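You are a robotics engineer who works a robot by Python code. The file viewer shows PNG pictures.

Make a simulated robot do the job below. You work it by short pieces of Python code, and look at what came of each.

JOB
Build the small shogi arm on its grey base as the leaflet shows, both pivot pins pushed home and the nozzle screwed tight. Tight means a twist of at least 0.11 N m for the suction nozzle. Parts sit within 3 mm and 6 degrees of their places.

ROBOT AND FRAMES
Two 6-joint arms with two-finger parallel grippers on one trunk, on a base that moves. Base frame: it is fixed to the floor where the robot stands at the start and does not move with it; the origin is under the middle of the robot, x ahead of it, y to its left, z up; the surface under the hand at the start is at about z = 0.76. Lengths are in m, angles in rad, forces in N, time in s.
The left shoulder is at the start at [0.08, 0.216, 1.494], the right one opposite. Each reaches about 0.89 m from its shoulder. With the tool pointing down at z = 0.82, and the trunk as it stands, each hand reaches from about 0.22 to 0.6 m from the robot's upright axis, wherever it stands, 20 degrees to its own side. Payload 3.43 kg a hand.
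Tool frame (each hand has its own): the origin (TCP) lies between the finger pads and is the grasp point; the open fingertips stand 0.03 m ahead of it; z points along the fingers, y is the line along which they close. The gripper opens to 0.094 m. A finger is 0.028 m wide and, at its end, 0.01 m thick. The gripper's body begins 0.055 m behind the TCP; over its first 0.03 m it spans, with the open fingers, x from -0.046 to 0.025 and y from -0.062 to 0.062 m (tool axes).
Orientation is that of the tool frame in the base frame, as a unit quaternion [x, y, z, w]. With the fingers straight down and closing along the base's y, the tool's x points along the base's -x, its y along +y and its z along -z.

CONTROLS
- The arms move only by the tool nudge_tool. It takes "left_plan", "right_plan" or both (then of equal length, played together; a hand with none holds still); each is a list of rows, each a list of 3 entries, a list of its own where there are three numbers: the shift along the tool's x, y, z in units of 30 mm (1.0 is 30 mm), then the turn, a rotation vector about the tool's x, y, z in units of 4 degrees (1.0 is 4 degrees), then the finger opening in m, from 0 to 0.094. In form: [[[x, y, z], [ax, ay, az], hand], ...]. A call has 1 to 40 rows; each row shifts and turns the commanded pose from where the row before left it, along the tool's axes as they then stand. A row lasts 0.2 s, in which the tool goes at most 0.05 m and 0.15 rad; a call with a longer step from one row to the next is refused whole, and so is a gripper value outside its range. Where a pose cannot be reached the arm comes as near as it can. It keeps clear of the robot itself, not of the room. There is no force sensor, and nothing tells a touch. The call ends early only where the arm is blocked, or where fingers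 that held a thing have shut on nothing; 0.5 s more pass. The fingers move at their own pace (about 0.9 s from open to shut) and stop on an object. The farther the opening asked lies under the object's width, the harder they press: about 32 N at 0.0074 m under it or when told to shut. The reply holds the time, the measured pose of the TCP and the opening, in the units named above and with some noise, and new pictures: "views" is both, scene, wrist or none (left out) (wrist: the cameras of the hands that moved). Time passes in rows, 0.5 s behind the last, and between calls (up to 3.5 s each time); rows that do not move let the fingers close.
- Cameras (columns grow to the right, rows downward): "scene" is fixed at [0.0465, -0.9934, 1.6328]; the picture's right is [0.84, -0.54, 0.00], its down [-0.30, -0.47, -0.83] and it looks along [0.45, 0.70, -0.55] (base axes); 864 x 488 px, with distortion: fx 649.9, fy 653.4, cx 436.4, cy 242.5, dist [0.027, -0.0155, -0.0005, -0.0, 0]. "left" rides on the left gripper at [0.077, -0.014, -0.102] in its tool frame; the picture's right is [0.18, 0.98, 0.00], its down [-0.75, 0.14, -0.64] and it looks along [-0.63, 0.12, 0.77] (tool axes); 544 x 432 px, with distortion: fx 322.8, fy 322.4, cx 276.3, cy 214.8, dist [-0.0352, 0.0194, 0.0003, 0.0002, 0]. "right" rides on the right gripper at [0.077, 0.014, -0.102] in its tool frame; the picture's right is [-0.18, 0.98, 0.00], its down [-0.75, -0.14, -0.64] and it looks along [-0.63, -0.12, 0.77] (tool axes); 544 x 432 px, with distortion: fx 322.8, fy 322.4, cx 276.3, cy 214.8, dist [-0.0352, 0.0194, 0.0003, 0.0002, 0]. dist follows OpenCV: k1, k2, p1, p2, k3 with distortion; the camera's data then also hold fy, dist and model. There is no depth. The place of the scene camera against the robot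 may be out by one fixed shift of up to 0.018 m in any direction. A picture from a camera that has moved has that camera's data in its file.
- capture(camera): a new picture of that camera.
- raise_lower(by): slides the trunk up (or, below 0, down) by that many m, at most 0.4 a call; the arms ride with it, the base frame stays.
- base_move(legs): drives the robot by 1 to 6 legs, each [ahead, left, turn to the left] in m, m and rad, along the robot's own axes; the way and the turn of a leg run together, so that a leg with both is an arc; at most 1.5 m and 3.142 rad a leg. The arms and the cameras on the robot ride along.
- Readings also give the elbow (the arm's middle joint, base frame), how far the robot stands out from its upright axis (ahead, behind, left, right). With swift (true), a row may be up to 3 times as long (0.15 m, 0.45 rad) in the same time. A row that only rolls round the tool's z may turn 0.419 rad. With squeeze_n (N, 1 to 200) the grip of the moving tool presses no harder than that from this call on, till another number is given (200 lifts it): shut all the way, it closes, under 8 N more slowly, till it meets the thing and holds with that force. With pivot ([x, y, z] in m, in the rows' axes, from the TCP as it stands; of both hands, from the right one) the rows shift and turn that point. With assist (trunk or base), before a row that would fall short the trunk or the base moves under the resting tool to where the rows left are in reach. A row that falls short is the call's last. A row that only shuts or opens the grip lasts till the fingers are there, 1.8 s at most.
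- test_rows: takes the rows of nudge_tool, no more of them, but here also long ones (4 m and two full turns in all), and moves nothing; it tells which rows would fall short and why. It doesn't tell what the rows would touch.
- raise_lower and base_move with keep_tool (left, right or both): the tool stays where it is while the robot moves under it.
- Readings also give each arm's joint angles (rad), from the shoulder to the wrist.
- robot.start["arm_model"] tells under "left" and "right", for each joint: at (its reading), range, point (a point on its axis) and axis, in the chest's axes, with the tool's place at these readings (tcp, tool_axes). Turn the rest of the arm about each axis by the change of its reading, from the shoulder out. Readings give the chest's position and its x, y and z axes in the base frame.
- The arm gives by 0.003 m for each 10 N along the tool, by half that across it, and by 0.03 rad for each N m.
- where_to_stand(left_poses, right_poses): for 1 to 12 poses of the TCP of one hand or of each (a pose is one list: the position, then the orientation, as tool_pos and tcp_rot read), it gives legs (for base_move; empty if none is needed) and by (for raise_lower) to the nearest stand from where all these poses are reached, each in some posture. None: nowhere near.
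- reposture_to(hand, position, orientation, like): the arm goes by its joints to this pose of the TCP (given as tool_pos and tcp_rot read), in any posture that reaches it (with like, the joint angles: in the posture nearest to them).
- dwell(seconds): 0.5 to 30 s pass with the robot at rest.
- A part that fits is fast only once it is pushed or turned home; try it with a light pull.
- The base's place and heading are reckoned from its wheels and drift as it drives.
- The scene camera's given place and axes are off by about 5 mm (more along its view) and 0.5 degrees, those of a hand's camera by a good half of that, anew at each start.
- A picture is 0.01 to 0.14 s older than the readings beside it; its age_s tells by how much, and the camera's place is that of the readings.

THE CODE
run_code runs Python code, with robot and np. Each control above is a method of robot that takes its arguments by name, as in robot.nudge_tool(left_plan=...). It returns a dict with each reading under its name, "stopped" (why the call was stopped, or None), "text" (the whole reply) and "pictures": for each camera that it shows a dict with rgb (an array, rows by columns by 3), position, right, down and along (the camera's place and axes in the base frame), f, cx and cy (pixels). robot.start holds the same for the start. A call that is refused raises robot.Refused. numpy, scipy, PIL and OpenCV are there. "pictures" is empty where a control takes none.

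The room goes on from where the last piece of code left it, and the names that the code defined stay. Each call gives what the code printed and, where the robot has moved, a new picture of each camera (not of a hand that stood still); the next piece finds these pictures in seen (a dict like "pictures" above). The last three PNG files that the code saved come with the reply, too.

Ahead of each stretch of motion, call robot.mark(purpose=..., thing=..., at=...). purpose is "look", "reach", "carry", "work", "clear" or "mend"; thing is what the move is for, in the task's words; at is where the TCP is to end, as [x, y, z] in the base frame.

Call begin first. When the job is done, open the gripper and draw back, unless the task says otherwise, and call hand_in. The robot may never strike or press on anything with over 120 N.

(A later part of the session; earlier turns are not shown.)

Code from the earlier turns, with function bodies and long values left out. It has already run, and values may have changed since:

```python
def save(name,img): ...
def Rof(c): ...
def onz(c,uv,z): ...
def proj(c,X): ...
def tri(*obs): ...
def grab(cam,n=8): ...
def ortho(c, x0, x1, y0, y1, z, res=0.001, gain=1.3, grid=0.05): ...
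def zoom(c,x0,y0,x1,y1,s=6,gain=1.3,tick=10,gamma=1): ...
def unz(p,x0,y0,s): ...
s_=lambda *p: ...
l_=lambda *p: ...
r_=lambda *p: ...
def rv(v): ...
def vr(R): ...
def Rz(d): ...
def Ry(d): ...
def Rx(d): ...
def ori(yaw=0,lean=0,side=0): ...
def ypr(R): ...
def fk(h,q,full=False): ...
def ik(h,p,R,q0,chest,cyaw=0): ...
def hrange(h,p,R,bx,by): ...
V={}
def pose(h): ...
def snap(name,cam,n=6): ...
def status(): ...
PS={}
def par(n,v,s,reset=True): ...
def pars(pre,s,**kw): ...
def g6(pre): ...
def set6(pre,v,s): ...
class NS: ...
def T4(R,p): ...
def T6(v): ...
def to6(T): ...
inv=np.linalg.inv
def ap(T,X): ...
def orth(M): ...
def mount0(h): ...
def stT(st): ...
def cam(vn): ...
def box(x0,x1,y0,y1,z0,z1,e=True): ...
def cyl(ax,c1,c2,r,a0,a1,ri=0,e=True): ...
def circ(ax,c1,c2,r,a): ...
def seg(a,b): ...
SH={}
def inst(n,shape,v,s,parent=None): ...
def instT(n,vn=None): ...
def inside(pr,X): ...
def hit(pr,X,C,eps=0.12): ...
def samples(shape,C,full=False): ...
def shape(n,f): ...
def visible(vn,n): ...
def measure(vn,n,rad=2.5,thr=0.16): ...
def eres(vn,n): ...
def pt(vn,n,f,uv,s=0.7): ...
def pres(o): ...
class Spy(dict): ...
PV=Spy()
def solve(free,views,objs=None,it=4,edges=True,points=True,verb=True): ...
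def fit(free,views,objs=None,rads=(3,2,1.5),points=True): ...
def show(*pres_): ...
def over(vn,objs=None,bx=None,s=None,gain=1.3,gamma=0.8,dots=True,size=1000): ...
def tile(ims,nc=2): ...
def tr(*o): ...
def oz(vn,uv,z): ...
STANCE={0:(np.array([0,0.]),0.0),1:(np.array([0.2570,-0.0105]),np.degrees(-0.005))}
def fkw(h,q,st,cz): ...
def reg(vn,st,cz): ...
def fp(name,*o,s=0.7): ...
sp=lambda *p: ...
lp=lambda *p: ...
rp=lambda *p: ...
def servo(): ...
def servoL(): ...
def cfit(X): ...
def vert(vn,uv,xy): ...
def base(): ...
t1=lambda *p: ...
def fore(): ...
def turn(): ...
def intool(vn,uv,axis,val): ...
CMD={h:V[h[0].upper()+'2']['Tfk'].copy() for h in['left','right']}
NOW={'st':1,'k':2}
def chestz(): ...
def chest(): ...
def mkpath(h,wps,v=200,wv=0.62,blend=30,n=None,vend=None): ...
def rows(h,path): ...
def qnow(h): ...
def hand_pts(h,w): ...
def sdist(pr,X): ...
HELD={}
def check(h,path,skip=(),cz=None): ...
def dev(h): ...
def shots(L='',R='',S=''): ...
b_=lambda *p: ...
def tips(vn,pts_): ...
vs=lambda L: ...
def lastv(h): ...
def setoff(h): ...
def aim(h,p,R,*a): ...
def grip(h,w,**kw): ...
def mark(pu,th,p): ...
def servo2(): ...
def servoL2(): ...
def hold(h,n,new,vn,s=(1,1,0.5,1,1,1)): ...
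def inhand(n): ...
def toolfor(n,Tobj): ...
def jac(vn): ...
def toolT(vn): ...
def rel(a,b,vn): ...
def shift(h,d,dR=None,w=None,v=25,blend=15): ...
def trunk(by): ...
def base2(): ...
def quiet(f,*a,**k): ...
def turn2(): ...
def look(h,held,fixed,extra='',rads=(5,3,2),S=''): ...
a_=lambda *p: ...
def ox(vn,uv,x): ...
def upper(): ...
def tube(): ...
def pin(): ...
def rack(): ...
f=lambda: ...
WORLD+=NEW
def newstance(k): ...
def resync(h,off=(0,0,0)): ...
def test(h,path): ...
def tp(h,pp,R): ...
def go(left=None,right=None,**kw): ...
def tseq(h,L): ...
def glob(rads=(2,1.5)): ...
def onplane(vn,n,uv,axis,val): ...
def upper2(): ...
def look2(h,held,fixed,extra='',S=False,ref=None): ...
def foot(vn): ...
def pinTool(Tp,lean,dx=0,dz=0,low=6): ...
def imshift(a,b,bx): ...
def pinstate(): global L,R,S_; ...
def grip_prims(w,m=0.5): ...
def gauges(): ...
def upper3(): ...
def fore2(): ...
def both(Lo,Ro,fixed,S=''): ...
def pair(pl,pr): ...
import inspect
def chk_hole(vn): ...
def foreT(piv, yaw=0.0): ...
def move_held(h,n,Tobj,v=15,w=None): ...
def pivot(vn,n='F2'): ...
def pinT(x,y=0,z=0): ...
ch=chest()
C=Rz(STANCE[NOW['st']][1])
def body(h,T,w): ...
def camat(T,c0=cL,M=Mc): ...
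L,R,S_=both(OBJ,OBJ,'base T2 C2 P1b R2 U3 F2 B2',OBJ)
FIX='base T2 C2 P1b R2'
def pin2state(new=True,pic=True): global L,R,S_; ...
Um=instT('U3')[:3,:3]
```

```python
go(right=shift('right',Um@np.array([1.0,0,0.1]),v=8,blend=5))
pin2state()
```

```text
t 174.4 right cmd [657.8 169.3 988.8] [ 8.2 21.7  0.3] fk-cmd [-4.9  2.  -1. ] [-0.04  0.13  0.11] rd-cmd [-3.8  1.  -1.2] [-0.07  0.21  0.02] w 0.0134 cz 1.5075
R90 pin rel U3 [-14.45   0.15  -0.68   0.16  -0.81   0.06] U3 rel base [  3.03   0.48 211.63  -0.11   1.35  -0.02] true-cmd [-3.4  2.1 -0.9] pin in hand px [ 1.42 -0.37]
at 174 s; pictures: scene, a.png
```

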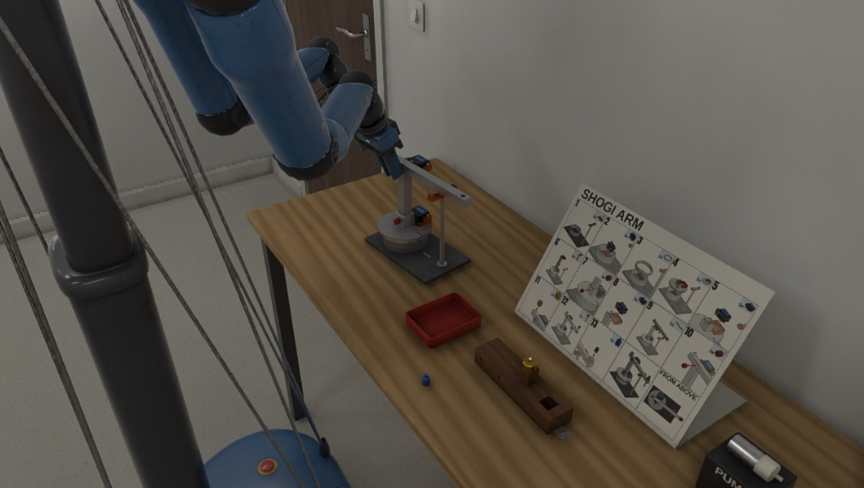

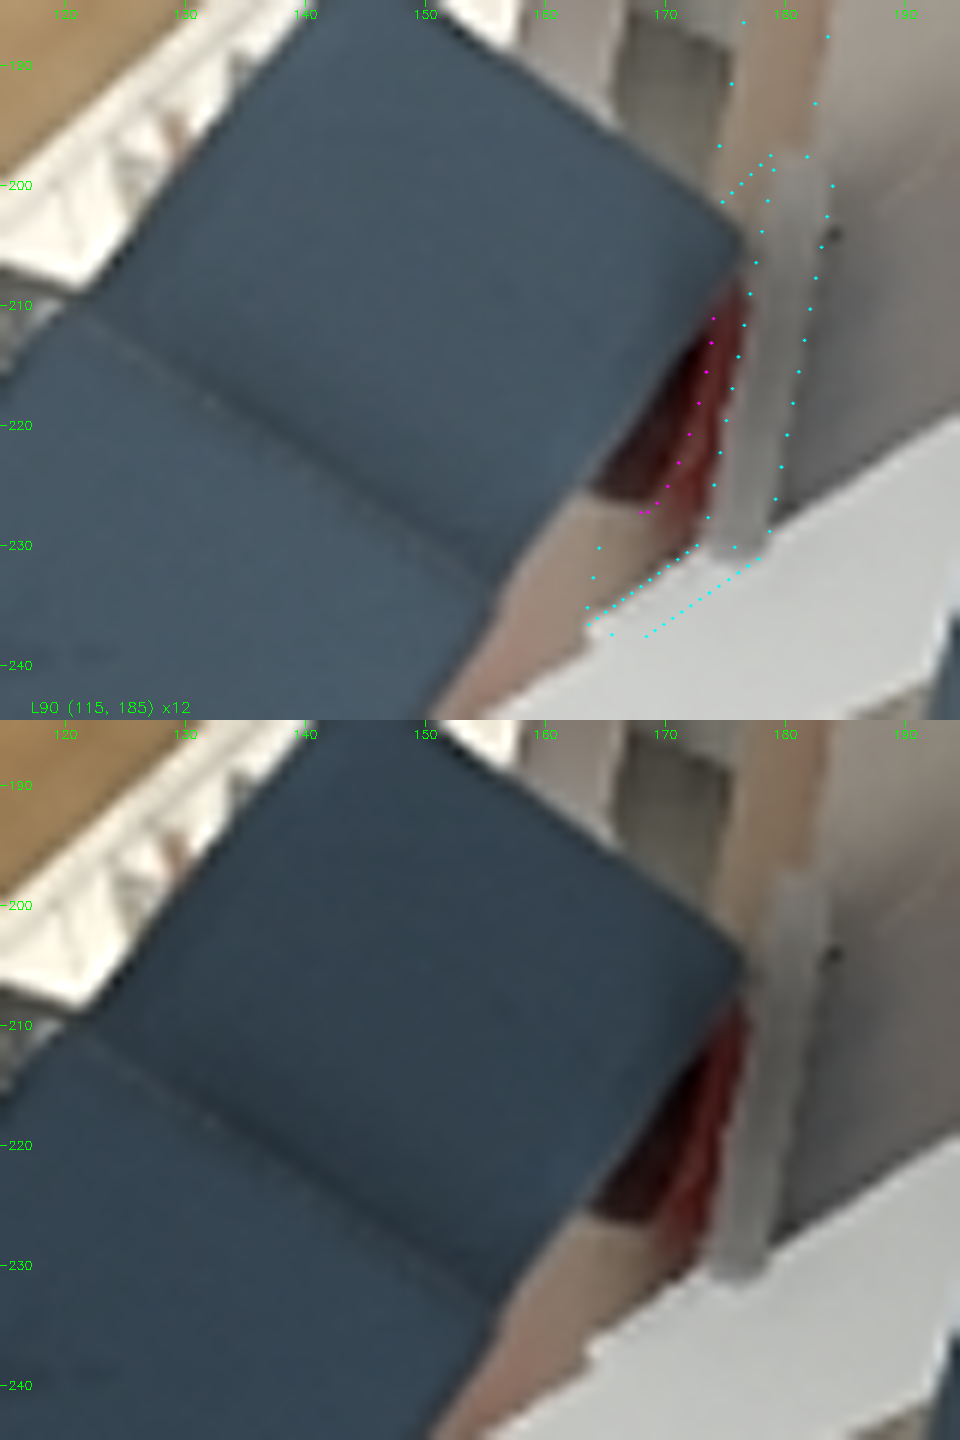

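```python
Tq=inv(instT('U3'))@instT('Qh',R)
mark('clear','elbow pivot pin',CMD['right'][:3,3]+Um@np.array([-35,0,5]))
go(right=[(CMD['right'].copy(),0.03)])
HELD.pop('right'); inst('Q2','pin',[-14.4,0,-0.3,0,0,0],[2,0.5,0.5,0.01,2,2],'U3'); WORLD.append('Q2')
OBJ='F2 U3 base T2 B2 C2 P1b R2 Q2 Wh'
L,R,S_=quiet(both,OBJ,OBJ,FIX,OBJ)
quiet(fit,['UF.a','UF.b']+vs([L,R]),[L,R],(FIX+' U3').split(),rads=(4,2,1.5))
fit(['Q2','F2'],[L,R,S_],['Q2','F2'],rads=(4,2,1.5)); show('Q2','F2','UF'); print(rel('U3','base',R),pivot(R))
save('a.png',over(R,OBJ.split(),bx=(220,150,400,290),s=6))
save('b.png',zoom(cam(S_),515,290,720,430,5))
print([v for v in V if 'tube' in V[v].get('objs',[])], SH['tube'](), to6(instT('tube')).round(1), to6(instT('rack')).round(1), SH['rack']())
```

```text
t 175.2 right cmd [657.8 169.3 988.8] [ 8.2 21.7  0.3] fk-cmd [-5.1  1.6 -1.8] [-0.1   0.28  0.17] rd-cmd [-2.4  2.5 -1.7] [-0.2   0.2   0.11] w 0.0294 cz 1.5075
L91/F2:11,0.14 L91/Q2:3,0.23 R91/F2:55,0.14 R91/Q2:45,0.21 S91/F2:117,0.12
Q2 x=-15.01(0.47) y=-0.22(0.17) z=-0.50(0.30) a=0.00(0.01) b=-0.60(1.61) c=0.33(1.06)
F2 x=3.03(0.58) y=1.01(0.19) z=202.36(0.38) a=0.10(0.14) b=0.03(0.19) c=-0.86(0.22)
UF x=-0.05(0.21) y=-0.08(0.21) z=21.32(0.25) a=0.64(0.08) b=1.34(0.07) c=-0.11(0.17)
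[  3.02  -1.2  211.62   0.59   1.35  -0.02] [ 0.2   0.28 -9.26]
['S0', 'R16', 'R18', 'R32', 'R33', 'R34', 'R35', 'R36', 'R41', 'R42', 'R43', 'R44', 'R69', 'R70', 'R71', 'R72'] [('c', [0, 1, 2], (0, 0, np.float64(12.829184088986693), 0, np.float64(12.058213242820349), 0), True), ('c', [0, 1, 2], (0, 0, np.float64(2.772904725802619), np.float64(12.058213242820349), np.float64(19.798500540394773), 0), True), ('c', [0, 1, 2], (0, 0, np.float64(4.0), np.float64(-60.0), 0, 0), True)] [ 630.9 -364.   830.3   -0.     0.     0. ] [ 628.  -349.   761.5   -0.     0.     1. ] [('b', array([ -27.4666, -104.8198,    0.    ]), array([ 27.4666, 104.8198,  35.8013]), True), ('b', array([ -9.2288, -26.9609,  35.8013]), array([14.4457, -3.1609, 67.7096]), True)]
at 175 s; pictures: scene, right, a.png, b.png
```

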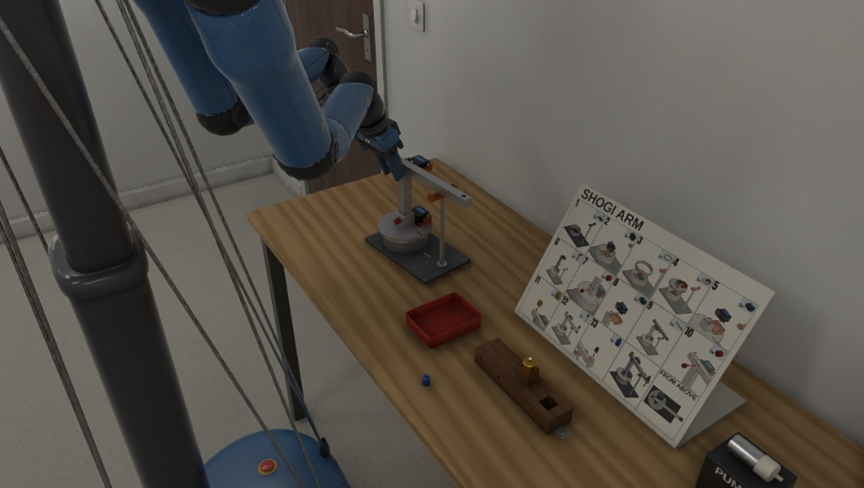

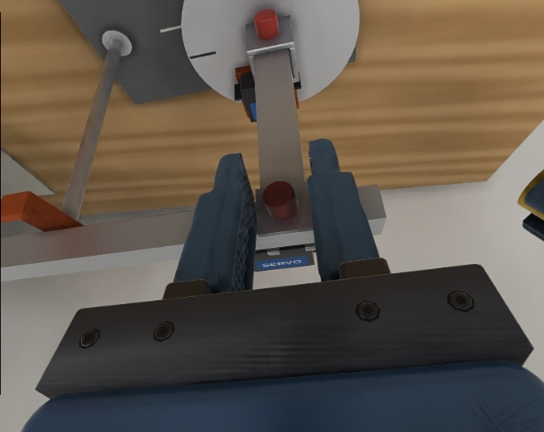

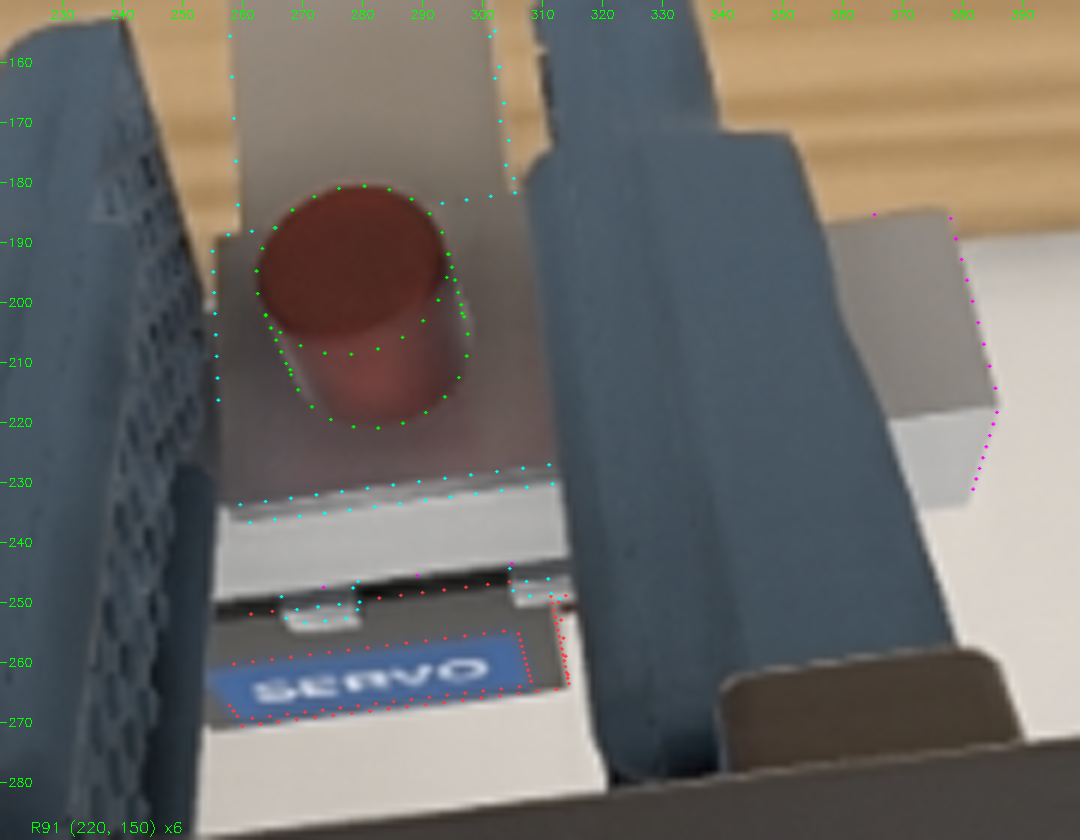

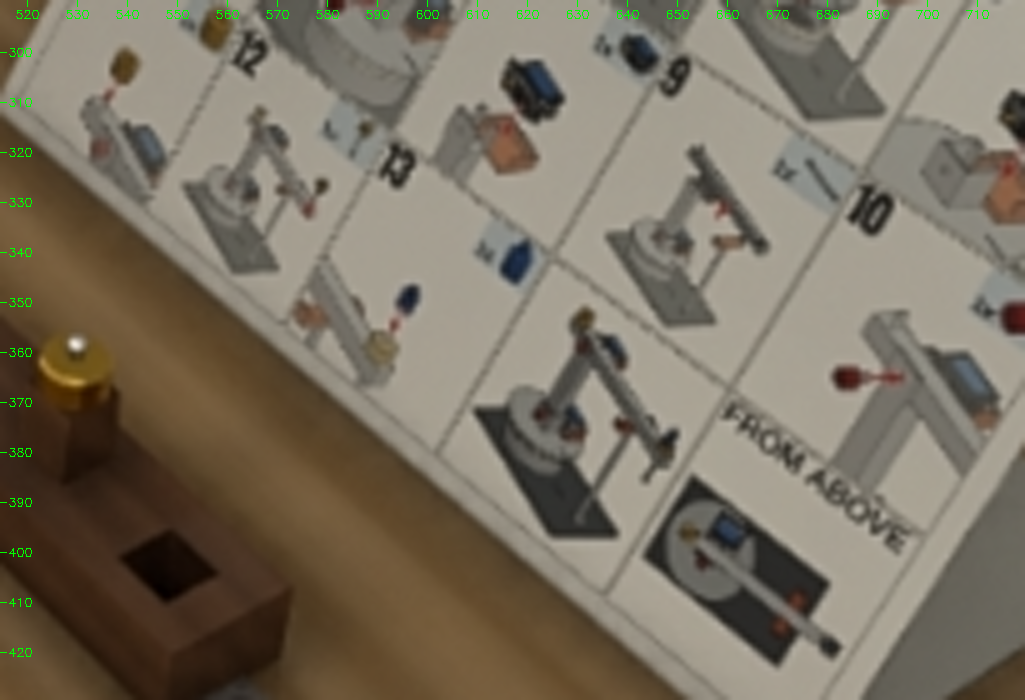

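```python
for k in range(45,66):
    v='R%d'%k
    if v in V: print(v,V[v]['sq'],V[v]['w'],(toolT(v)-V[v]['Tcm'])[:3,3].round(1), imshift('R46',v,(271,175,285,222)))
print([(j['range']) for j in robot.start['arm_model']['left']['joints']] if 'joints' in robot.start['arm_model']['left'] else robot.start['arm_model']['left'])
Hp=ap(instT('F2'),[0,PV['fa.hy'],0]); print('hole bottom',Hp)
for yaw in (8,-10,-25,-40):
    for lean in (55,65,75,85):
        Rr=ori(yaw,lean); T=T4(Rr,Hp+[0,0,-22]-Rr[:,2]*18)
        q,e,mg=ik('left',T[:3,3]/1000,T[:3,:3],qnow('left'),ch,STANCE[NOW['st']][1]); print(yaw,lean,round(e,4),q.round(2),mg.min().round(2),((fk('left',q,True)[2]@C.T+ch)*1000)[3].round(0))
```

```text
]
  [12.0913 11.9833 11.7729]
  ...
  [ 6.603   7.3348  8.1486]
  [ 6.5574  7.2938  8.0994]
  [ 6.5115  7.2526  8.087 ]]] 0.0138 [0.7 0.9 1.1] [ 0.68 -0.33]
R61 [[[10.469   9.3381  7.823 ]
  [10.469   9.3702  7.8486]
  [10.4785  9.3915  7.8867]
  ...
  [12.182  10.8628  9.0222]
  [12.1902 10.8995  9.0111]
  [12.2229 10.9179  9.0333]]

 [[10.4785  9.3595  7.8358]
  [10.469   9.3381  7.8486]
  [10.4403  9.3488  7.8358]
  ...
  [12.1078 10.7796  8.9219]
  [12.083  10.7517  8.8769]
  [12.1078 10.7981  8.8882]]

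 [[10.4594  9.3488  7.8358]
  [10.4594  9.3381  7.8358]
  [10.469   9.3702  7.874 ]
  ...
  [12.0416 10.7238  8.8318]
  [12.0582 10.7238  8.8318]
  [12.0665 10.7238  8.8204]]

 ...

 [[11.7813 11.6962 11.4891]
  [11.7729 11.6876 11.4717]
  [11.7813 11.6962 11.4891]
  ...
  [ 6.3246  7.0427  7.7717]
  [ 6.3403  7.0427  7.733 ]
  [ 6.3403  7.0427  7.733 ]]

 [[11.8068 11.6876 11.4717]
  [11.7813 11.6705 11.463 ]
  [11.7813 11.6876 11.4717]
  ...
  [ 6.4031  7.1414  7.8102]
  [ 6.3875  7.1134  7.7846]
  [ 6.2929  7.0285  7.746 ]]

 [[11.7983 11.679  11.4455]
  [11.8152 11.6962 11.4891]
  [11.7813 11.6533 11.4543]
  ...
  [ 6.4187  7.1274  7.8102]
  [ 6.3718  7.0711  7.7589]
  [ 6.245   7.      7.7071]]] 0.0338 [-0.   1.2  0.3] [ 7.7  -4.46]
R62 [[[ 9.4021  8.2341  7.3892]
  [ 9.4657  8.2583  7.4431]
  [ 9.4552  8.2462  7.4297]
  ...
  [12.5539 11.2071  9.4868]
  [12.5539 11.225   9.4868]
  [12.5459 11.2428  9.5079]]

 [[ 9.4021  8.2219  7.3756]
  [ 9.4552  8.2583  7.4431]
  [ 9.4234  8.2219  7.4027]
  ...
  [12.5857 11.2606  9.5394]
  [12.5936 11.2694  9.5394]
  [12.5857 11.2783  9.5499]]

 [[ 9.4234  8.1976  7.4162]
  [ 9.4128  8.1976  7.4297]
  [ 9.4128  8.2098  7.4162]
  ...
  [12.5778 11.2606  9.5184]
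  [12.6412 11.3225  9.5917]
  [12.6333 11.3049  9.5708]]

 ...

 [[11.9499 11.8322 11.6017]
  [11.9164 11.8152 11.5499]
  [11.908  11.8237 11.5412]
  ...
  [ 6.6633  7.4967  8.3307]
  [ 6.6483  7.51    8.3187]
  [ 6.6483  7.4967  8.2946]]

 [[11.9164 11.8322 11.5585]
  [11.8743 11.7813 11.5326]
  [11.908  11.8068 11.5326]
  ...
  [ 6.5879  7.4565  8.2946]
  [ 6.6182  7.4833  8.3066]
  [ 6.603   7.4431  8.2583]]

 [[11.9248 11.8152 11.5585]
  [11.9248 11.8152 11.5758]
  [11.908  11.8068 11.5412]
  ...
  [ 6.5422  7.4162  8.2462]
  [ 6.603   7.4699  8.3187]
  [ 6.6783  7.4565  8.3066]]] 0.0635 [-0.1  1.6  1.9] None
R63 [[[ 9.1214  7.9246  7.0711]
  [ 9.1214  7.9246  7.0993]
  [ 9.0774  7.8867  7.0569]
  ...
  [11.9248 10.6395  9.0443]
  [11.9248 10.6489  9.0664]
  [11.8912 10.6113  8.9889]]

 [[ 9.1214  7.9373  7.0852]
  [ 9.0664  7.874   7.0569]
  [ 9.0664  7.874   7.0427]
  ...
  [11.908  10.6113  9.0443]
  [11.908  10.6113  9.0111]
  [11.908  10.6207  9.0111]]

 [[ 9.0995  7.8994  7.0852]
  [ 9.0664  7.874   7.0711]
  [ 9.0664  7.874   7.0711]
  ...
  [11.8743 10.5925  9.0111]
  [11.9164 10.6207  9.0333]
  [11.8828 10.5736  8.9666]]

 ...

 [[11.7813 11.6876 11.3754]
  [11.7644 11.6619 11.3666]
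  [11.7729 11.679  11.3842]
  ...
  [ 6.4031  7.2664  8.087 ]
  [ 6.3718  7.2664  8.0623]
  [ 6.3087  7.2111  8.0125]]

 [[11.7729 11.6619 11.3666]
  [11.7813 11.6876 11.3842]
  [11.7983 11.6962 11.4105]
  ...
  [ 6.2129  7.1274  7.975 ]
  [ 6.3246  7.225   8.0374]
  [ 6.245   7.1694  8.0125]]

 [[11.7898 11.7047 11.393 ]
  [11.7813 11.7047 11.4105]
  [11.7729 11.6876 11.4018]
  ...
  [ 6.2769  7.2111  8.025 ]
  [ 6.3718  7.2526  8.087 ]
  [ 6.3718  7.225   8.0498]]] 0.0549 [0.7 2.1 2.3] [5.52 3.78]
R64 [[[ 9.1761  7.9373  7.0427]
  [ 9.1324  7.9246  7.0427]
  [ 9.1214  7.9373  7.0711]
  ...
  [11.9248 10.6677  9.0774]
  [11.9248 10.6958  9.0774]
  [11.9331 10.6958  9.0885]]

 [[ 9.1214  7.912   7.0427]
  [ 9.1214  7.9373  7.0569]
  [ 9.0885  7.912   7.0711]
  ...
  [11.8912 10.6395  9.0333]
  [11.8828 10.6395  9.0222]
  [11.8659 10.6207  9.    ]]

 [[ 9.1214  7.912   7.0711]
  [ 9.0664  7.8867  7.0569]
  [ 9.0885  7.8994  7.0852]
  ...
  [11.8996 10.6301  9.0443]
  [11.8828 10.6113  9.0111]
  [11.8743 10.583   8.9554]]

 ...

 [[11.7388 11.6276 11.349 ]
  [11.7218 11.6276 11.3314]
  [11.7132 11.6276 11.3314]
  ...
  [ 6.3875  7.1833  8.025 ]
  [ 6.3403  7.1694  8.    ]
  [ 6.3718  7.1554  7.9875]]

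 [[11.7218 11.6362 11.349 ]
  [11.7303 11.6447 11.3578]
  [11.7132 11.6362 11.3314]
  ...
  [ 6.229   7.0569  7.9246]
  [ 6.3403  7.1134  7.975 ]
  [ 6.3718  7.0993  7.975 ]]

 [[11.7132 11.6362 11.349 ]
  [11.7132 11.6447 11.3225]
  [11.7218 11.6533 11.3225]
  ...
  [ 6.3087  7.0852  7.975 ]
  [ 6.3875  7.1414  8.0374]
  [ 6.4187  7.1134  8.0125]]] 0.0398 [0.5 2.2 2.1] [1.5  4.89]
R65 [[[10.4785  9.2952  7.8613]
  [10.4115  9.2304  7.7589]
  [10.3344  9.1761  7.6942]
  ...
  [13.2136 11.9331 10.1094]
  [13.2212 11.9331 10.1094]
  [13.2061 11.9164 10.1094]]

 [[10.4211  9.2412  7.7846]
  [10.3537  9.1869  7.7071]
  [10.315   9.1433  7.642 ]
  ...
  [13.2136 11.9331 10.1094]
  [13.2061 11.9164 10.1094]
  [13.2136 11.8996 10.139 ]]

 [[10.4211  9.252   7.7717]
  [10.3247  9.1433  7.6681]
  [10.315   9.1214  7.6551]
  ...
  [13.2136 11.9331 10.1193]
  [13.2288 11.9331 10.139 ]
  [13.259  11.9583 10.1686]]

 ...

 [[ 9.4446  9.0222  8.5907]
  [ 9.3915  9.0222  8.6487]
  [ 9.3915  9.1433  8.8204]
  ...
  [ 6.7823  7.6289  8.579 ]
  [ 6.7231  7.6158  8.544 ]
  [ 6.7676  7.6551  8.579 ]]

 [[ 9.3808  8.9443  8.4853]
  [ 9.4234  9.0664  8.6487]
  [ 9.3808  9.1324  8.8091]
  ...
  [ 6.7528  7.6158  8.5674]
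  [ 6.7823  7.6551  8.5907]
  [ 6.7528  7.6681  8.5674]]

 [[ 9.3702  8.9666  8.5088]
  [ 9.4128  9.0774  8.6487]
  [ 9.2628  9.0111  8.6487]
  ...
  [ 6.7676  7.642   8.5907]
  [ 6.7676  7.642   8.579 ]
  [ 6.8264  7.6681  8.6023]]] 0.0398 [-1.   2.   1.3] [2.51 2.96]
{'at': array([ 0.1688,  0.2482,  0.    ,  1.7382,  0.    , -1.9865, -0.1688]), 'range': array([[-1.8675,  1.8675],
       [-1.1519,  2.1642],
       [ 0.    ,  0.    ],
       [ 0.0349,  2.5656],
       [-2.8623,  2.8623],
       [-2.0071,  2.0071],
       [-3.002 ,  3.002 ]]), 'point': array([[ 0.0797,  0.2156,  0.1021],
       [ 0.0797,  0.2156,  0.0002],
       [ 0.106 ,  0.2201, -0.1052],
       [ 0.2029,  0.2366, -0.342 ],
       [ 0.3093,  0.2547, -0.3348],
       [ 0.504 ,  0.2879, -0.2475],
       [ 0.504 ,  0.2879, -0.3175]]), 'axis': array([[-0.0002,  0.    ,  1.    ],
       [ 0.168 , -0.9858,  0.    ],
       [ 0.    ,  0.    ,  0.    ],
       [ 0.168 , -0.9858,  0.    ],
       [-0.9018, -0.1537, -0.404 ],
       [ 0.168 , -0.9858,  0.    ],
       [-0.0002, -0.0001,  1.    ]]), 'slides': [False, False, False, False, False, False, False], 'tcp': array([ 0.504 ,  0.2879, -0.4525]), 'tool_axes': array([[-1.    ,  0.    , -0.0002],
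       [ 0.    ,  1.    ,  0.0001],
       [ 0.0002,  0.0001, -1.    ]])}
hole bottom [718.4892 -22.993  963.5116]
8 55 0.0 [-0.71  0.1   0.    1.32 -0.9  -0.91  1.24] 1.09 [ 305.  156. 1151.]
8 65 0.0 [-0.75  0.1   0.    1.22 -1.21 -0.86  1.53] 1.11 [ 302.  154. 1151.]
8 75 0.0 [-0.78  0.13  0.    1.06 -1.54 -0.88  1.86] 1.02 [ 308.  146. 1153.]
8 85 0.0 [-0.8   0.2   0.    0.81 -1.85 -1.    2.18] 0.78 [ 325.  126. 1160.]
-10 55 0.0 [-0.59  0.01  0.    1.44 -0.61 -0.62  0.77] 1.12 [ 282.  183. 1145.]
-10 65 0.0 [-0.61 -0.02  0.    1.35 -1.05 -0.47  1.2 ] 1.14 [ 275.  187. 1145.]
-10 75 0.0 [-0.63 -0.    0.    1.22 -1.71 -0.45  1.85] 1.15 [ 278.  184. 1145.]
-10 85 0.0 [-0.64  0.05  0.    1.02  0.91  0.61 -0.76] 0.98 [ 292.  172. 1147.]
-25 55 0.0 [-0.45 -0.02  0.    1.47 -0.04 -0.49  0.05] 1.09 [ 275.  192. 1144.]
-25 65 0.0 [-0.45 -0.05  0.    1.39 -0.11 -0.21  0.12] 1.1 [ 266.  197. 1144.]
-25 75 0.0 [-0.46 -0.04  0.    1.26  0.27  0.1  -0.26] 1.11 [ 268.  195. 1144.]
-25 85 0.0 [-0.46  0.    0.    1.07  3.21 -0.41 -3.2 ] -0.35 [ 284.  188. 1145.]
-40 55 0.0 [-0.32 -0.    0.    1.45  0.56 -0.6  -0.7 ] 1.12 [ 284.  193. 1145.]
-40 65 0.0 [-0.29 -0.02  0.    1.36  1.01 -0.43 -1.14] 1.13 [ 277.  196. 1145.]
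-40 75 0.0 [-0.28 -0.01  0.    1.23  1.74 -0.4  -1.87] 1.12 [ 280.  196. 1145.]
-40 85 0.0 [-0.27  0.04  0.    1.03  2.3  -0.58 -2.43] 0.56 [ 298.  191. 1147.]
at 175 s; pictures: none, as the robot has not moved
```

```python
print(PS['fa.sy'],PS['fa.sr'],PS['fa.sh'],PS['fa.y1'] if 'fa.y1' in PS else None)
Sp=ap(instT('F2'),[0,PV['fa.sy'],PV['fa.h']+PV['fa.sh']]); print('stud top',Sp)
Tp=instT('tube')[:3,3]
c0=CMD['right'][:3,3].copy()
pr=mkpath('right',[(c0+Um@np.array([-40,0,3]),None,0.032,90),([590,60,985],ori(25,17),0.04),([600,-230,945],ori(72,3),0.046),(Tp+[0,-1.6,78],ori(91),0.048,160)])
pl=mkpath('left',[(Sp+[-6,40,33.6+24],ori(-60,8),None,120),(Sp+[0,-1,33.6+22],ori(-60,0),None,80)])
print(len(pl),len(pr))
nd=5; pl=[(CMD['left'].copy(),0.0)]*nd+pl; pl=pl+[pl[-1]]*(len(pr)-len(pl))
check('left',pl);check('right',pr);pair(pl,pr)
print(test('left',pl)[:300]);print(test('right',pr)[:300])
```

```text
3.0 3.0 3.0 0
stud top [688.5802 210.673  997.4483]
8 19
left 19 rows; joint margin 0.04 at (row,j) (12, 6) dq 0.10 q [ 0.02  0.27  0.    1.7   0.   -1.97 -1.06] near: {('fing', 'other'): (-22.4, 12), ('body', 'other'): (-28.3, 18), ('arm', 'other'): (-62.8, 18), ('load', 'other'): (-12.6, 18), ('load', 'F2'): (21.6, 18), ('fing', 'F2'): (27.1, 11)}
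right 19 rows; joint margin 0.33 at (row,j) (12, 6) dq 0.21 q [ 0.34  0.15  0.    1.4  -0.   -1.56 -1.94] near: {('fing', 'U3'): (3.0, 0), ('fing', 'B2'): (26.2, 0), ('fing', 'F2'): (7.0, 0), ('fing', 'Q2'): (7.1, 0), ('body', 'other'): (27.0, 0)}
arms apart (np.float64(43.7), 0, 0, 0)
left hand would fall short: row 12, 13 (row 12: the arm would meet the other arm; short by 0.012 m and 0.035 rad; no clear posture reaches the last pose from here; it does with the base -0.071 m ahead and -0.071 to the left; it does with the tool turned by [-0.227, -0.14, 0.0] rad about the base axe
every row is in reach
at 175 s; pictures: scene
```

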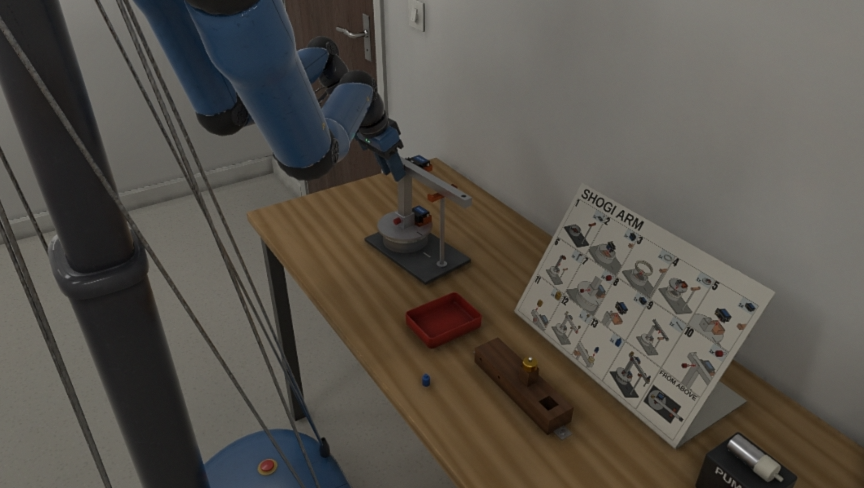

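```python
mark('reach','suction tube',Tp+[0,0,30])
go(right=pr)
L,R,S_=shots(OBJ,'tube rack',OBJ+' tube rack N')
for k in 'xyz': PS['v'+L+'.'+k]=0.8
fit(['v'+L],[L],FIX.split(),rads=(4,2,1.5))
fit(['UF.a','UF.b','v'+L,'F2'],[L,S_],(FIX+' U3 F2').split(),rads=(3,2,1.5))
PS['Q2.b']=5
fit(['Q2'],[L,S_],['Q2'],rads=(3,2,1.5)); show('Q2','F2','UF'); print(rel('U3','base',L),pivot(L))
save('a.png',tile([over(L,['Q2','U3'],bx=(135,185,215,245),s=12),zoom(cam(L),135,185,215,245,12)],1))
save('b.png',over(R,['tube','rack'],bx=(210,60,350,200),s=7))
```

```text
t 179.5 right cmd [ 630.9 -365.6  908.3] [91. -0.  0.] fk-cmd [-2.2  0.3  0.4] [-0.19 -0.19  0.04] rd-cmd [-1.1  0.4 -0.2] [-0.08 -0.08  0.05] w 0.0465 cz 1.5075
shots 92
L92/base:273,0.23 L92/T2:316,0.10 L92/C2:152,0.15 L92/P1b:47,0.40 L92/R2:7,0.12
L92/base:271,0.23 L92/T2:317,0.09 L92/C2:152,0.15 L92/P1b:47,0.39 L92/R2:7,0.11 L92/F2:34,0.12 L92/U3:134,0.17 S92/F2:175,0.16 S92/U3:200,0.22 S92/base:285,0.35 S92/T2:159,0.36 S92/C2:125,0.48 S92/P1b:13,0.43 S92/R2:8,0.58
L92/Q2:48,0.29 S92/Q2:47,0.31
Q2 x=-15.03(0.17) y=-0.11(0.39) z=-0.84(0.26) a=-0.00(0.01) b=-3.76(1.57) c=0.74(1.31)
F2 x=3.01(0.58) y=2.06(0.75) z=201.45(0.59) a=0.17(0.20) b=-0.00(0.20) c=-0.51(0.20)
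UF x=-0.05(0.21) y=-0.08(0.21) z=21.32(0.25) a=0.71(0.15) b=1.03(0.07) c=-0.11(0.17)
[  2.28  -1.37 211.63   0.66   1.04  -0.02] [  0.9    1.48 -10.19]
at 179 s; pictures: scene, right, a.png, b.png
```

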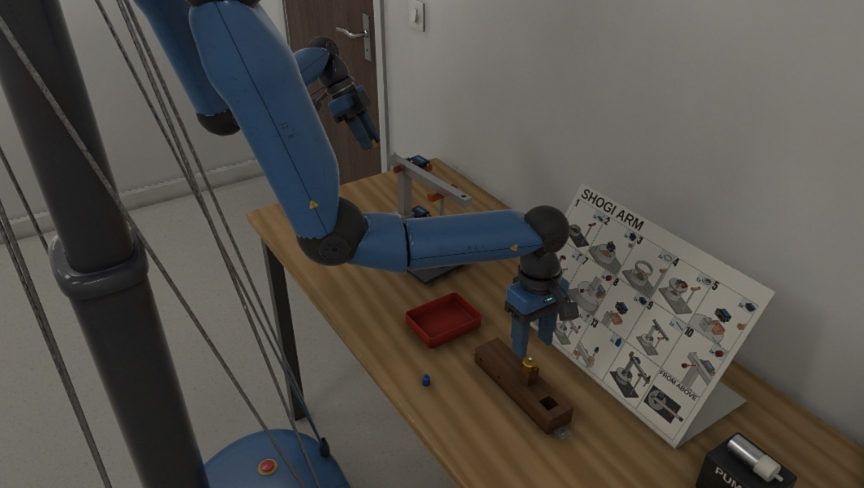

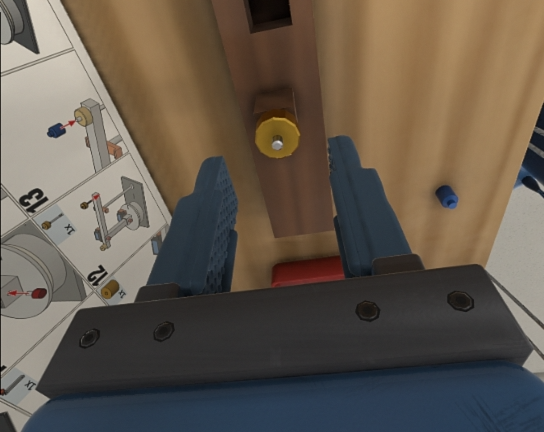

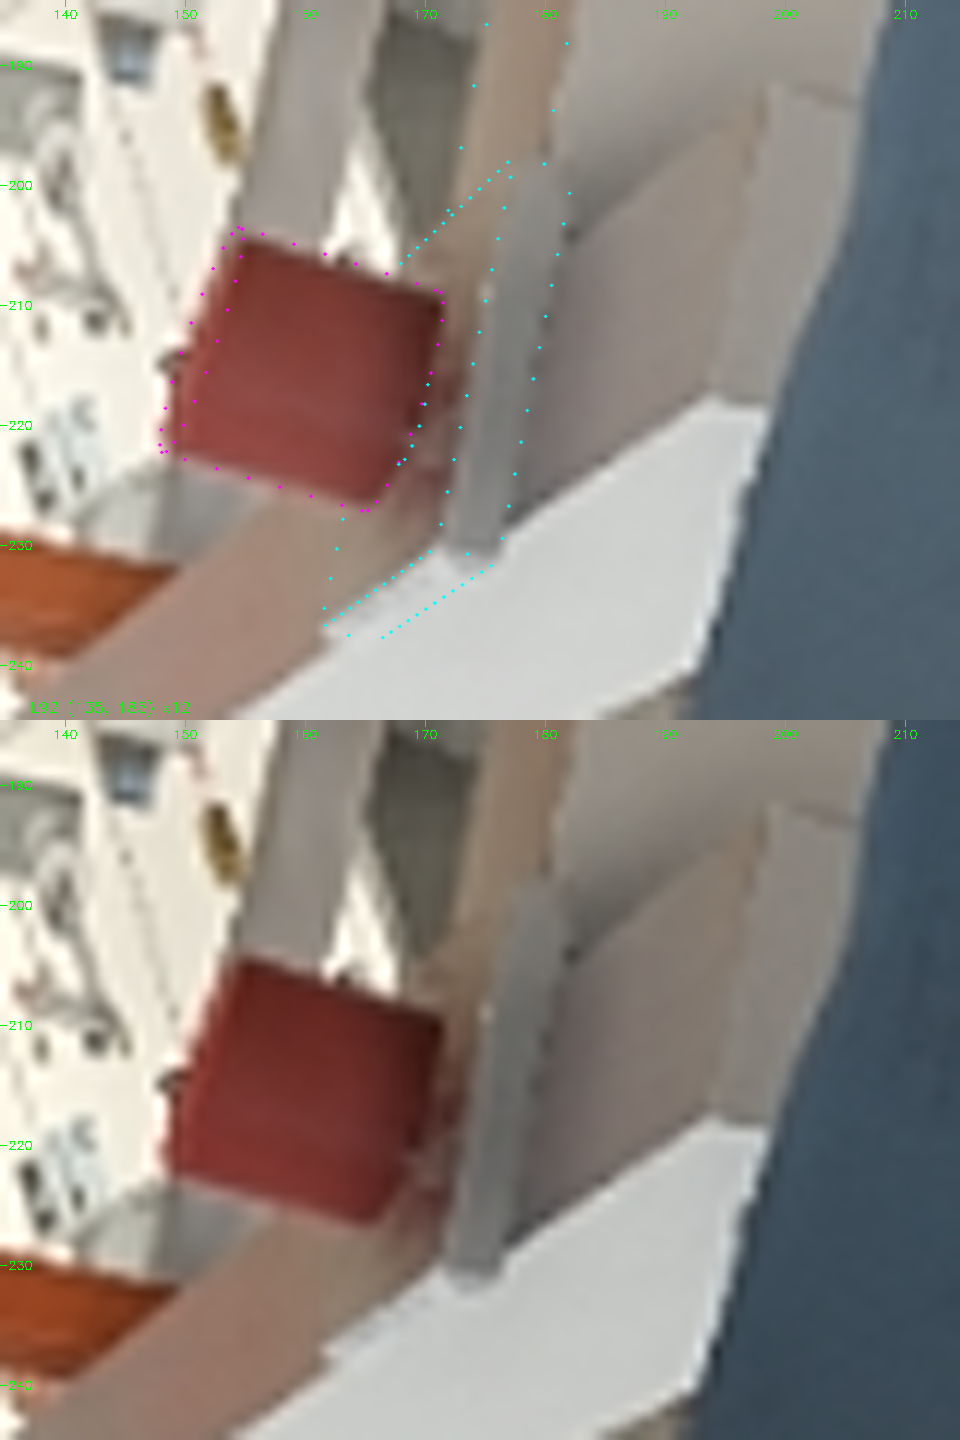

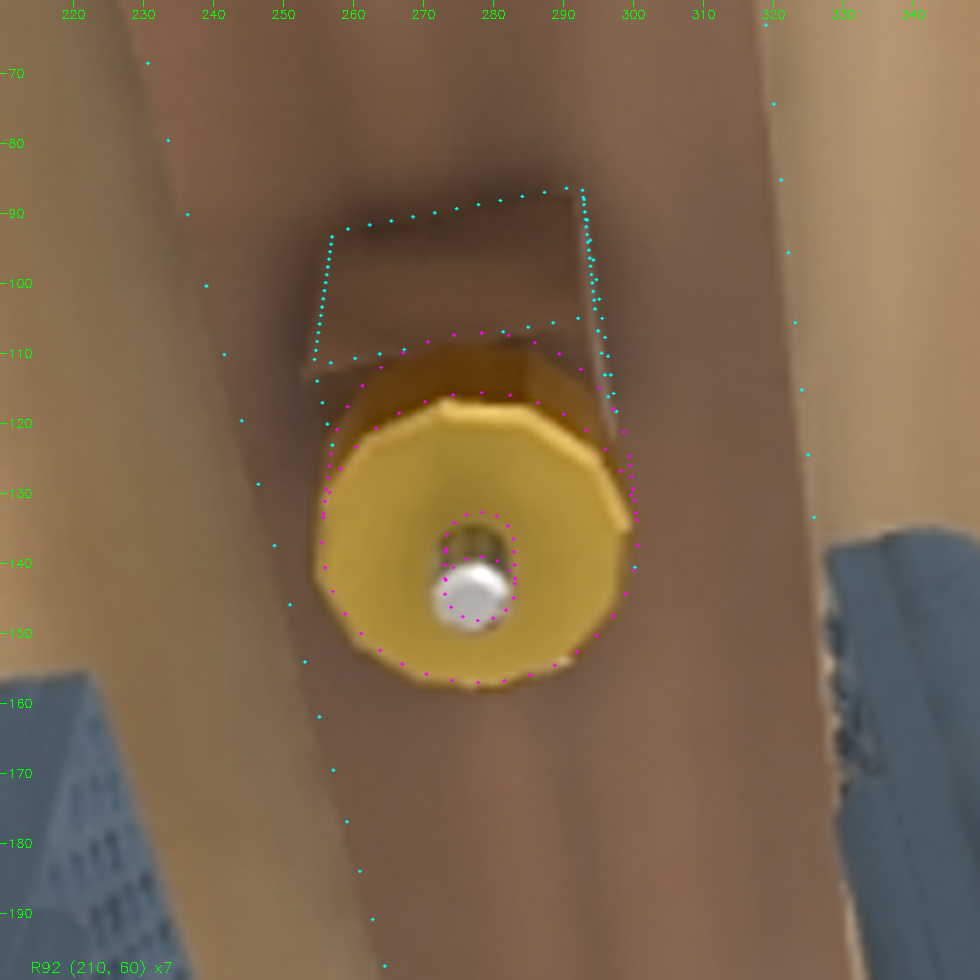

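```python
cR=cam(R)
im=zoom(cR,20,80,160,260,6); save('a.png',np.ascontiguousarray(np.rot90(im,-1)))
save('b.png',zoom(cR,425,175,470,220,20,gain=2))
V[R]['objs'].append('N')
print(SH['noz'](), to6(instT('N')).round(1))
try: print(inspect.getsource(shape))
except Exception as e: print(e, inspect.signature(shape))
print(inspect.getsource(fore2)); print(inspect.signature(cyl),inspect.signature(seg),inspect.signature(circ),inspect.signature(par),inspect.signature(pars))
```

```text
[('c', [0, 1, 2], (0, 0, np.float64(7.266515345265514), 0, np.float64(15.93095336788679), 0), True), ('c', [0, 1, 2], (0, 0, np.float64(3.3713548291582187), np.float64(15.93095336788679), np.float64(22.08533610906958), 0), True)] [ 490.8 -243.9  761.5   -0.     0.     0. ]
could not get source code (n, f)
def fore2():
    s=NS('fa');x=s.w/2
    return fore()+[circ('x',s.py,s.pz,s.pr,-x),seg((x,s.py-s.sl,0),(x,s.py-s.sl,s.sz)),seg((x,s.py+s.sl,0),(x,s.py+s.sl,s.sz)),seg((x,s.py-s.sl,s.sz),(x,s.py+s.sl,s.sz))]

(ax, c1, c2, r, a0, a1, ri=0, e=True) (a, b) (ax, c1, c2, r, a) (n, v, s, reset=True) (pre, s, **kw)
at 179 s; pictures: a.png, b.png
```

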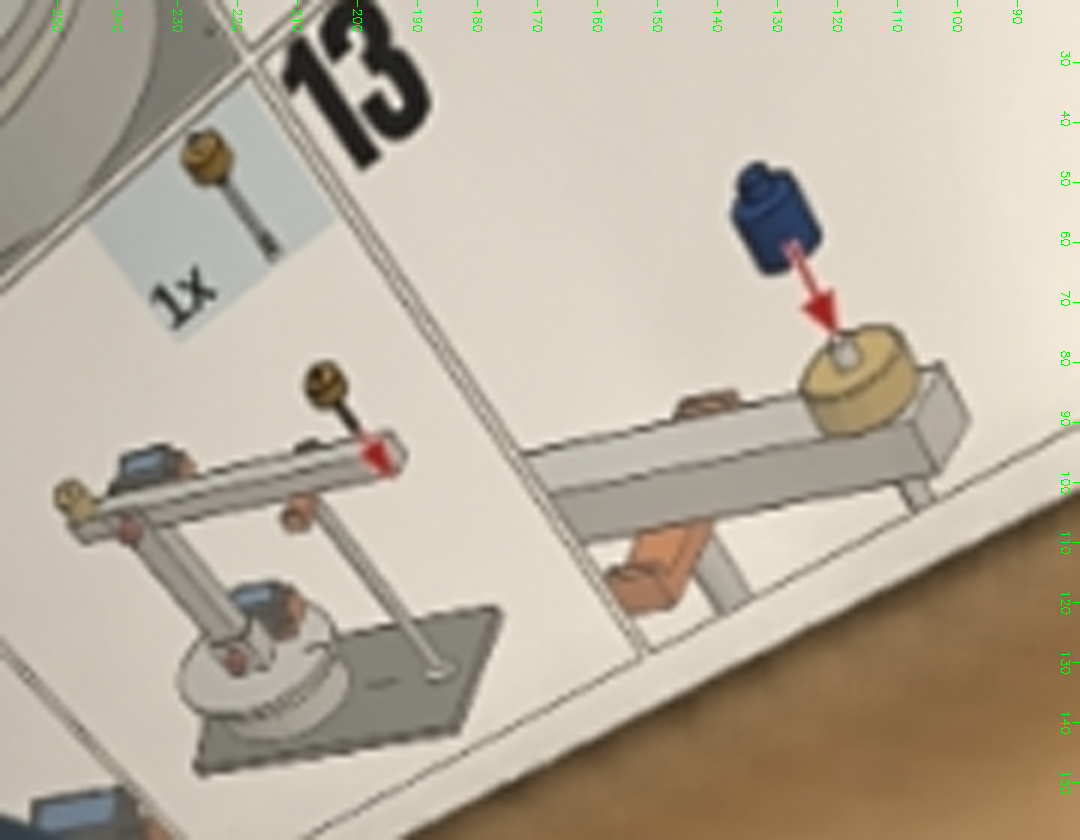

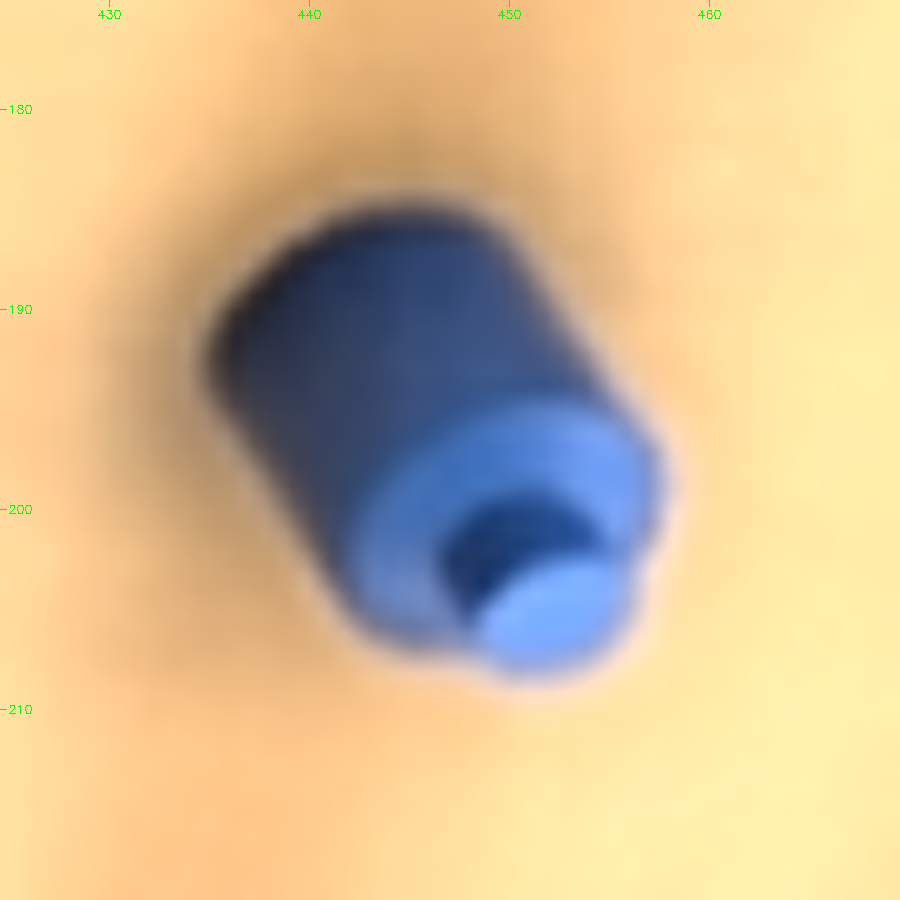

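```python
r0=rel('F2','U3',L); inst('F3','fore',[0.15,2.2,-9.55,r0[3],-0.5,r0[5]],[0.3,0.3,0.3,0.7,0.6,1.0],'U3'); WORLD.remove('F2'); WORLD.append('F3')
OBJ='F3 U3 base T2 B2 C2 P1b R2 Q2 Wh'
for v in (L,S_): V[v]['objs']=[o if o!='F2' else 'F3' for o in V[v]['objs']]
fit(['UF.a','UF.b','v'+L,'F3'],[L,S_],(FIX+' U3 F3').split(),rads=(3,2,1.5)); print(rel('U3','base',L),rel('F3','base',L))
Sp=ap(instT('F3'),[0,PV['fa.sy'],PV['fa.h']+PV['fa.sh']]); print('stud top',Sp)
offL=np.array([0.5,-1.5,-2.0])
pl=mkpath('left',[(Sp+[-6,42,33.6+15],ori(-60,8),None,120),(Sp+offL+[0,0,33.6+12],ori(-60,0),None,80)])
check('left',pl)
mark('carry','counterweight',Sp+[0,0,33.6-14.4])
go(left=pl)
Rt=R
L,R,S_=shots(OBJ,'tube rack N',OBJ+' tube rack N')
for k in 'xyz': PS['v'+L+'.'+k]=0.8
fit(['v'+L],[L],(FIX+' U3 B2').split(),rads=(4,2,1.5))
save('a.png',over(L,OBJ.split(),bx=(170,0,420,280),s=4))
```

```text
L92/base:270,0.22 L92/T2:317,0.10 L92/C2:152,0.15 L92/P1b:47,0.38 L92/R2:7,0.11 L92/U3:135,0.16 S92/U3:198,0.23 S92/base:285,0.35 S92/T2:159,0.36 S92/C2:125,0.48 S92/P1b:13,0.43 S92/R2:8,0.58 L92/F3:36,0.26 S92/F3:175,0.17
[  2.27  -1.31 211.63   0.63   1.03  -0.02] [  2.31   1.02 202.1    0.14   0.34  -0.56]
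stud top [687.863  210.5589 997.2016]
left 8 rows; joint margin 0.07 at (row,j) (7, 6) dq 0.11 q [ 0.02  0.26  0.    1.67  0.   -1.94 -1.06] near: {('fing', 'F3'): (16.3, 6), ('load', 'F3'): (9.6, 7), ('fing', 'U3'): (25.6, 7), ('load', 'U3'): (24.8, 7), ('load', 'B2'): (29.9, 7)}
t 181.5 left cmd [ 688.4  209.1 1040.8] [-60.  -0.   0.] fk-cmd [-3.7  1.7  2.5] [-0.26 -0.2   0.3 ] rd-cmd [-2.4  0.2  0.7] [-0.17 -0.3   0.25] w 0.0235 cz 1.5075
shots 93
L93/U3:46,0.15 L93/base:133,0.19 L93/T2:320,0.16 L93/B2:48,0.12 L93/C2:59,0.36 L93/P1b:48,0.51
at 181 s; pictures: scene, left, a.png
```

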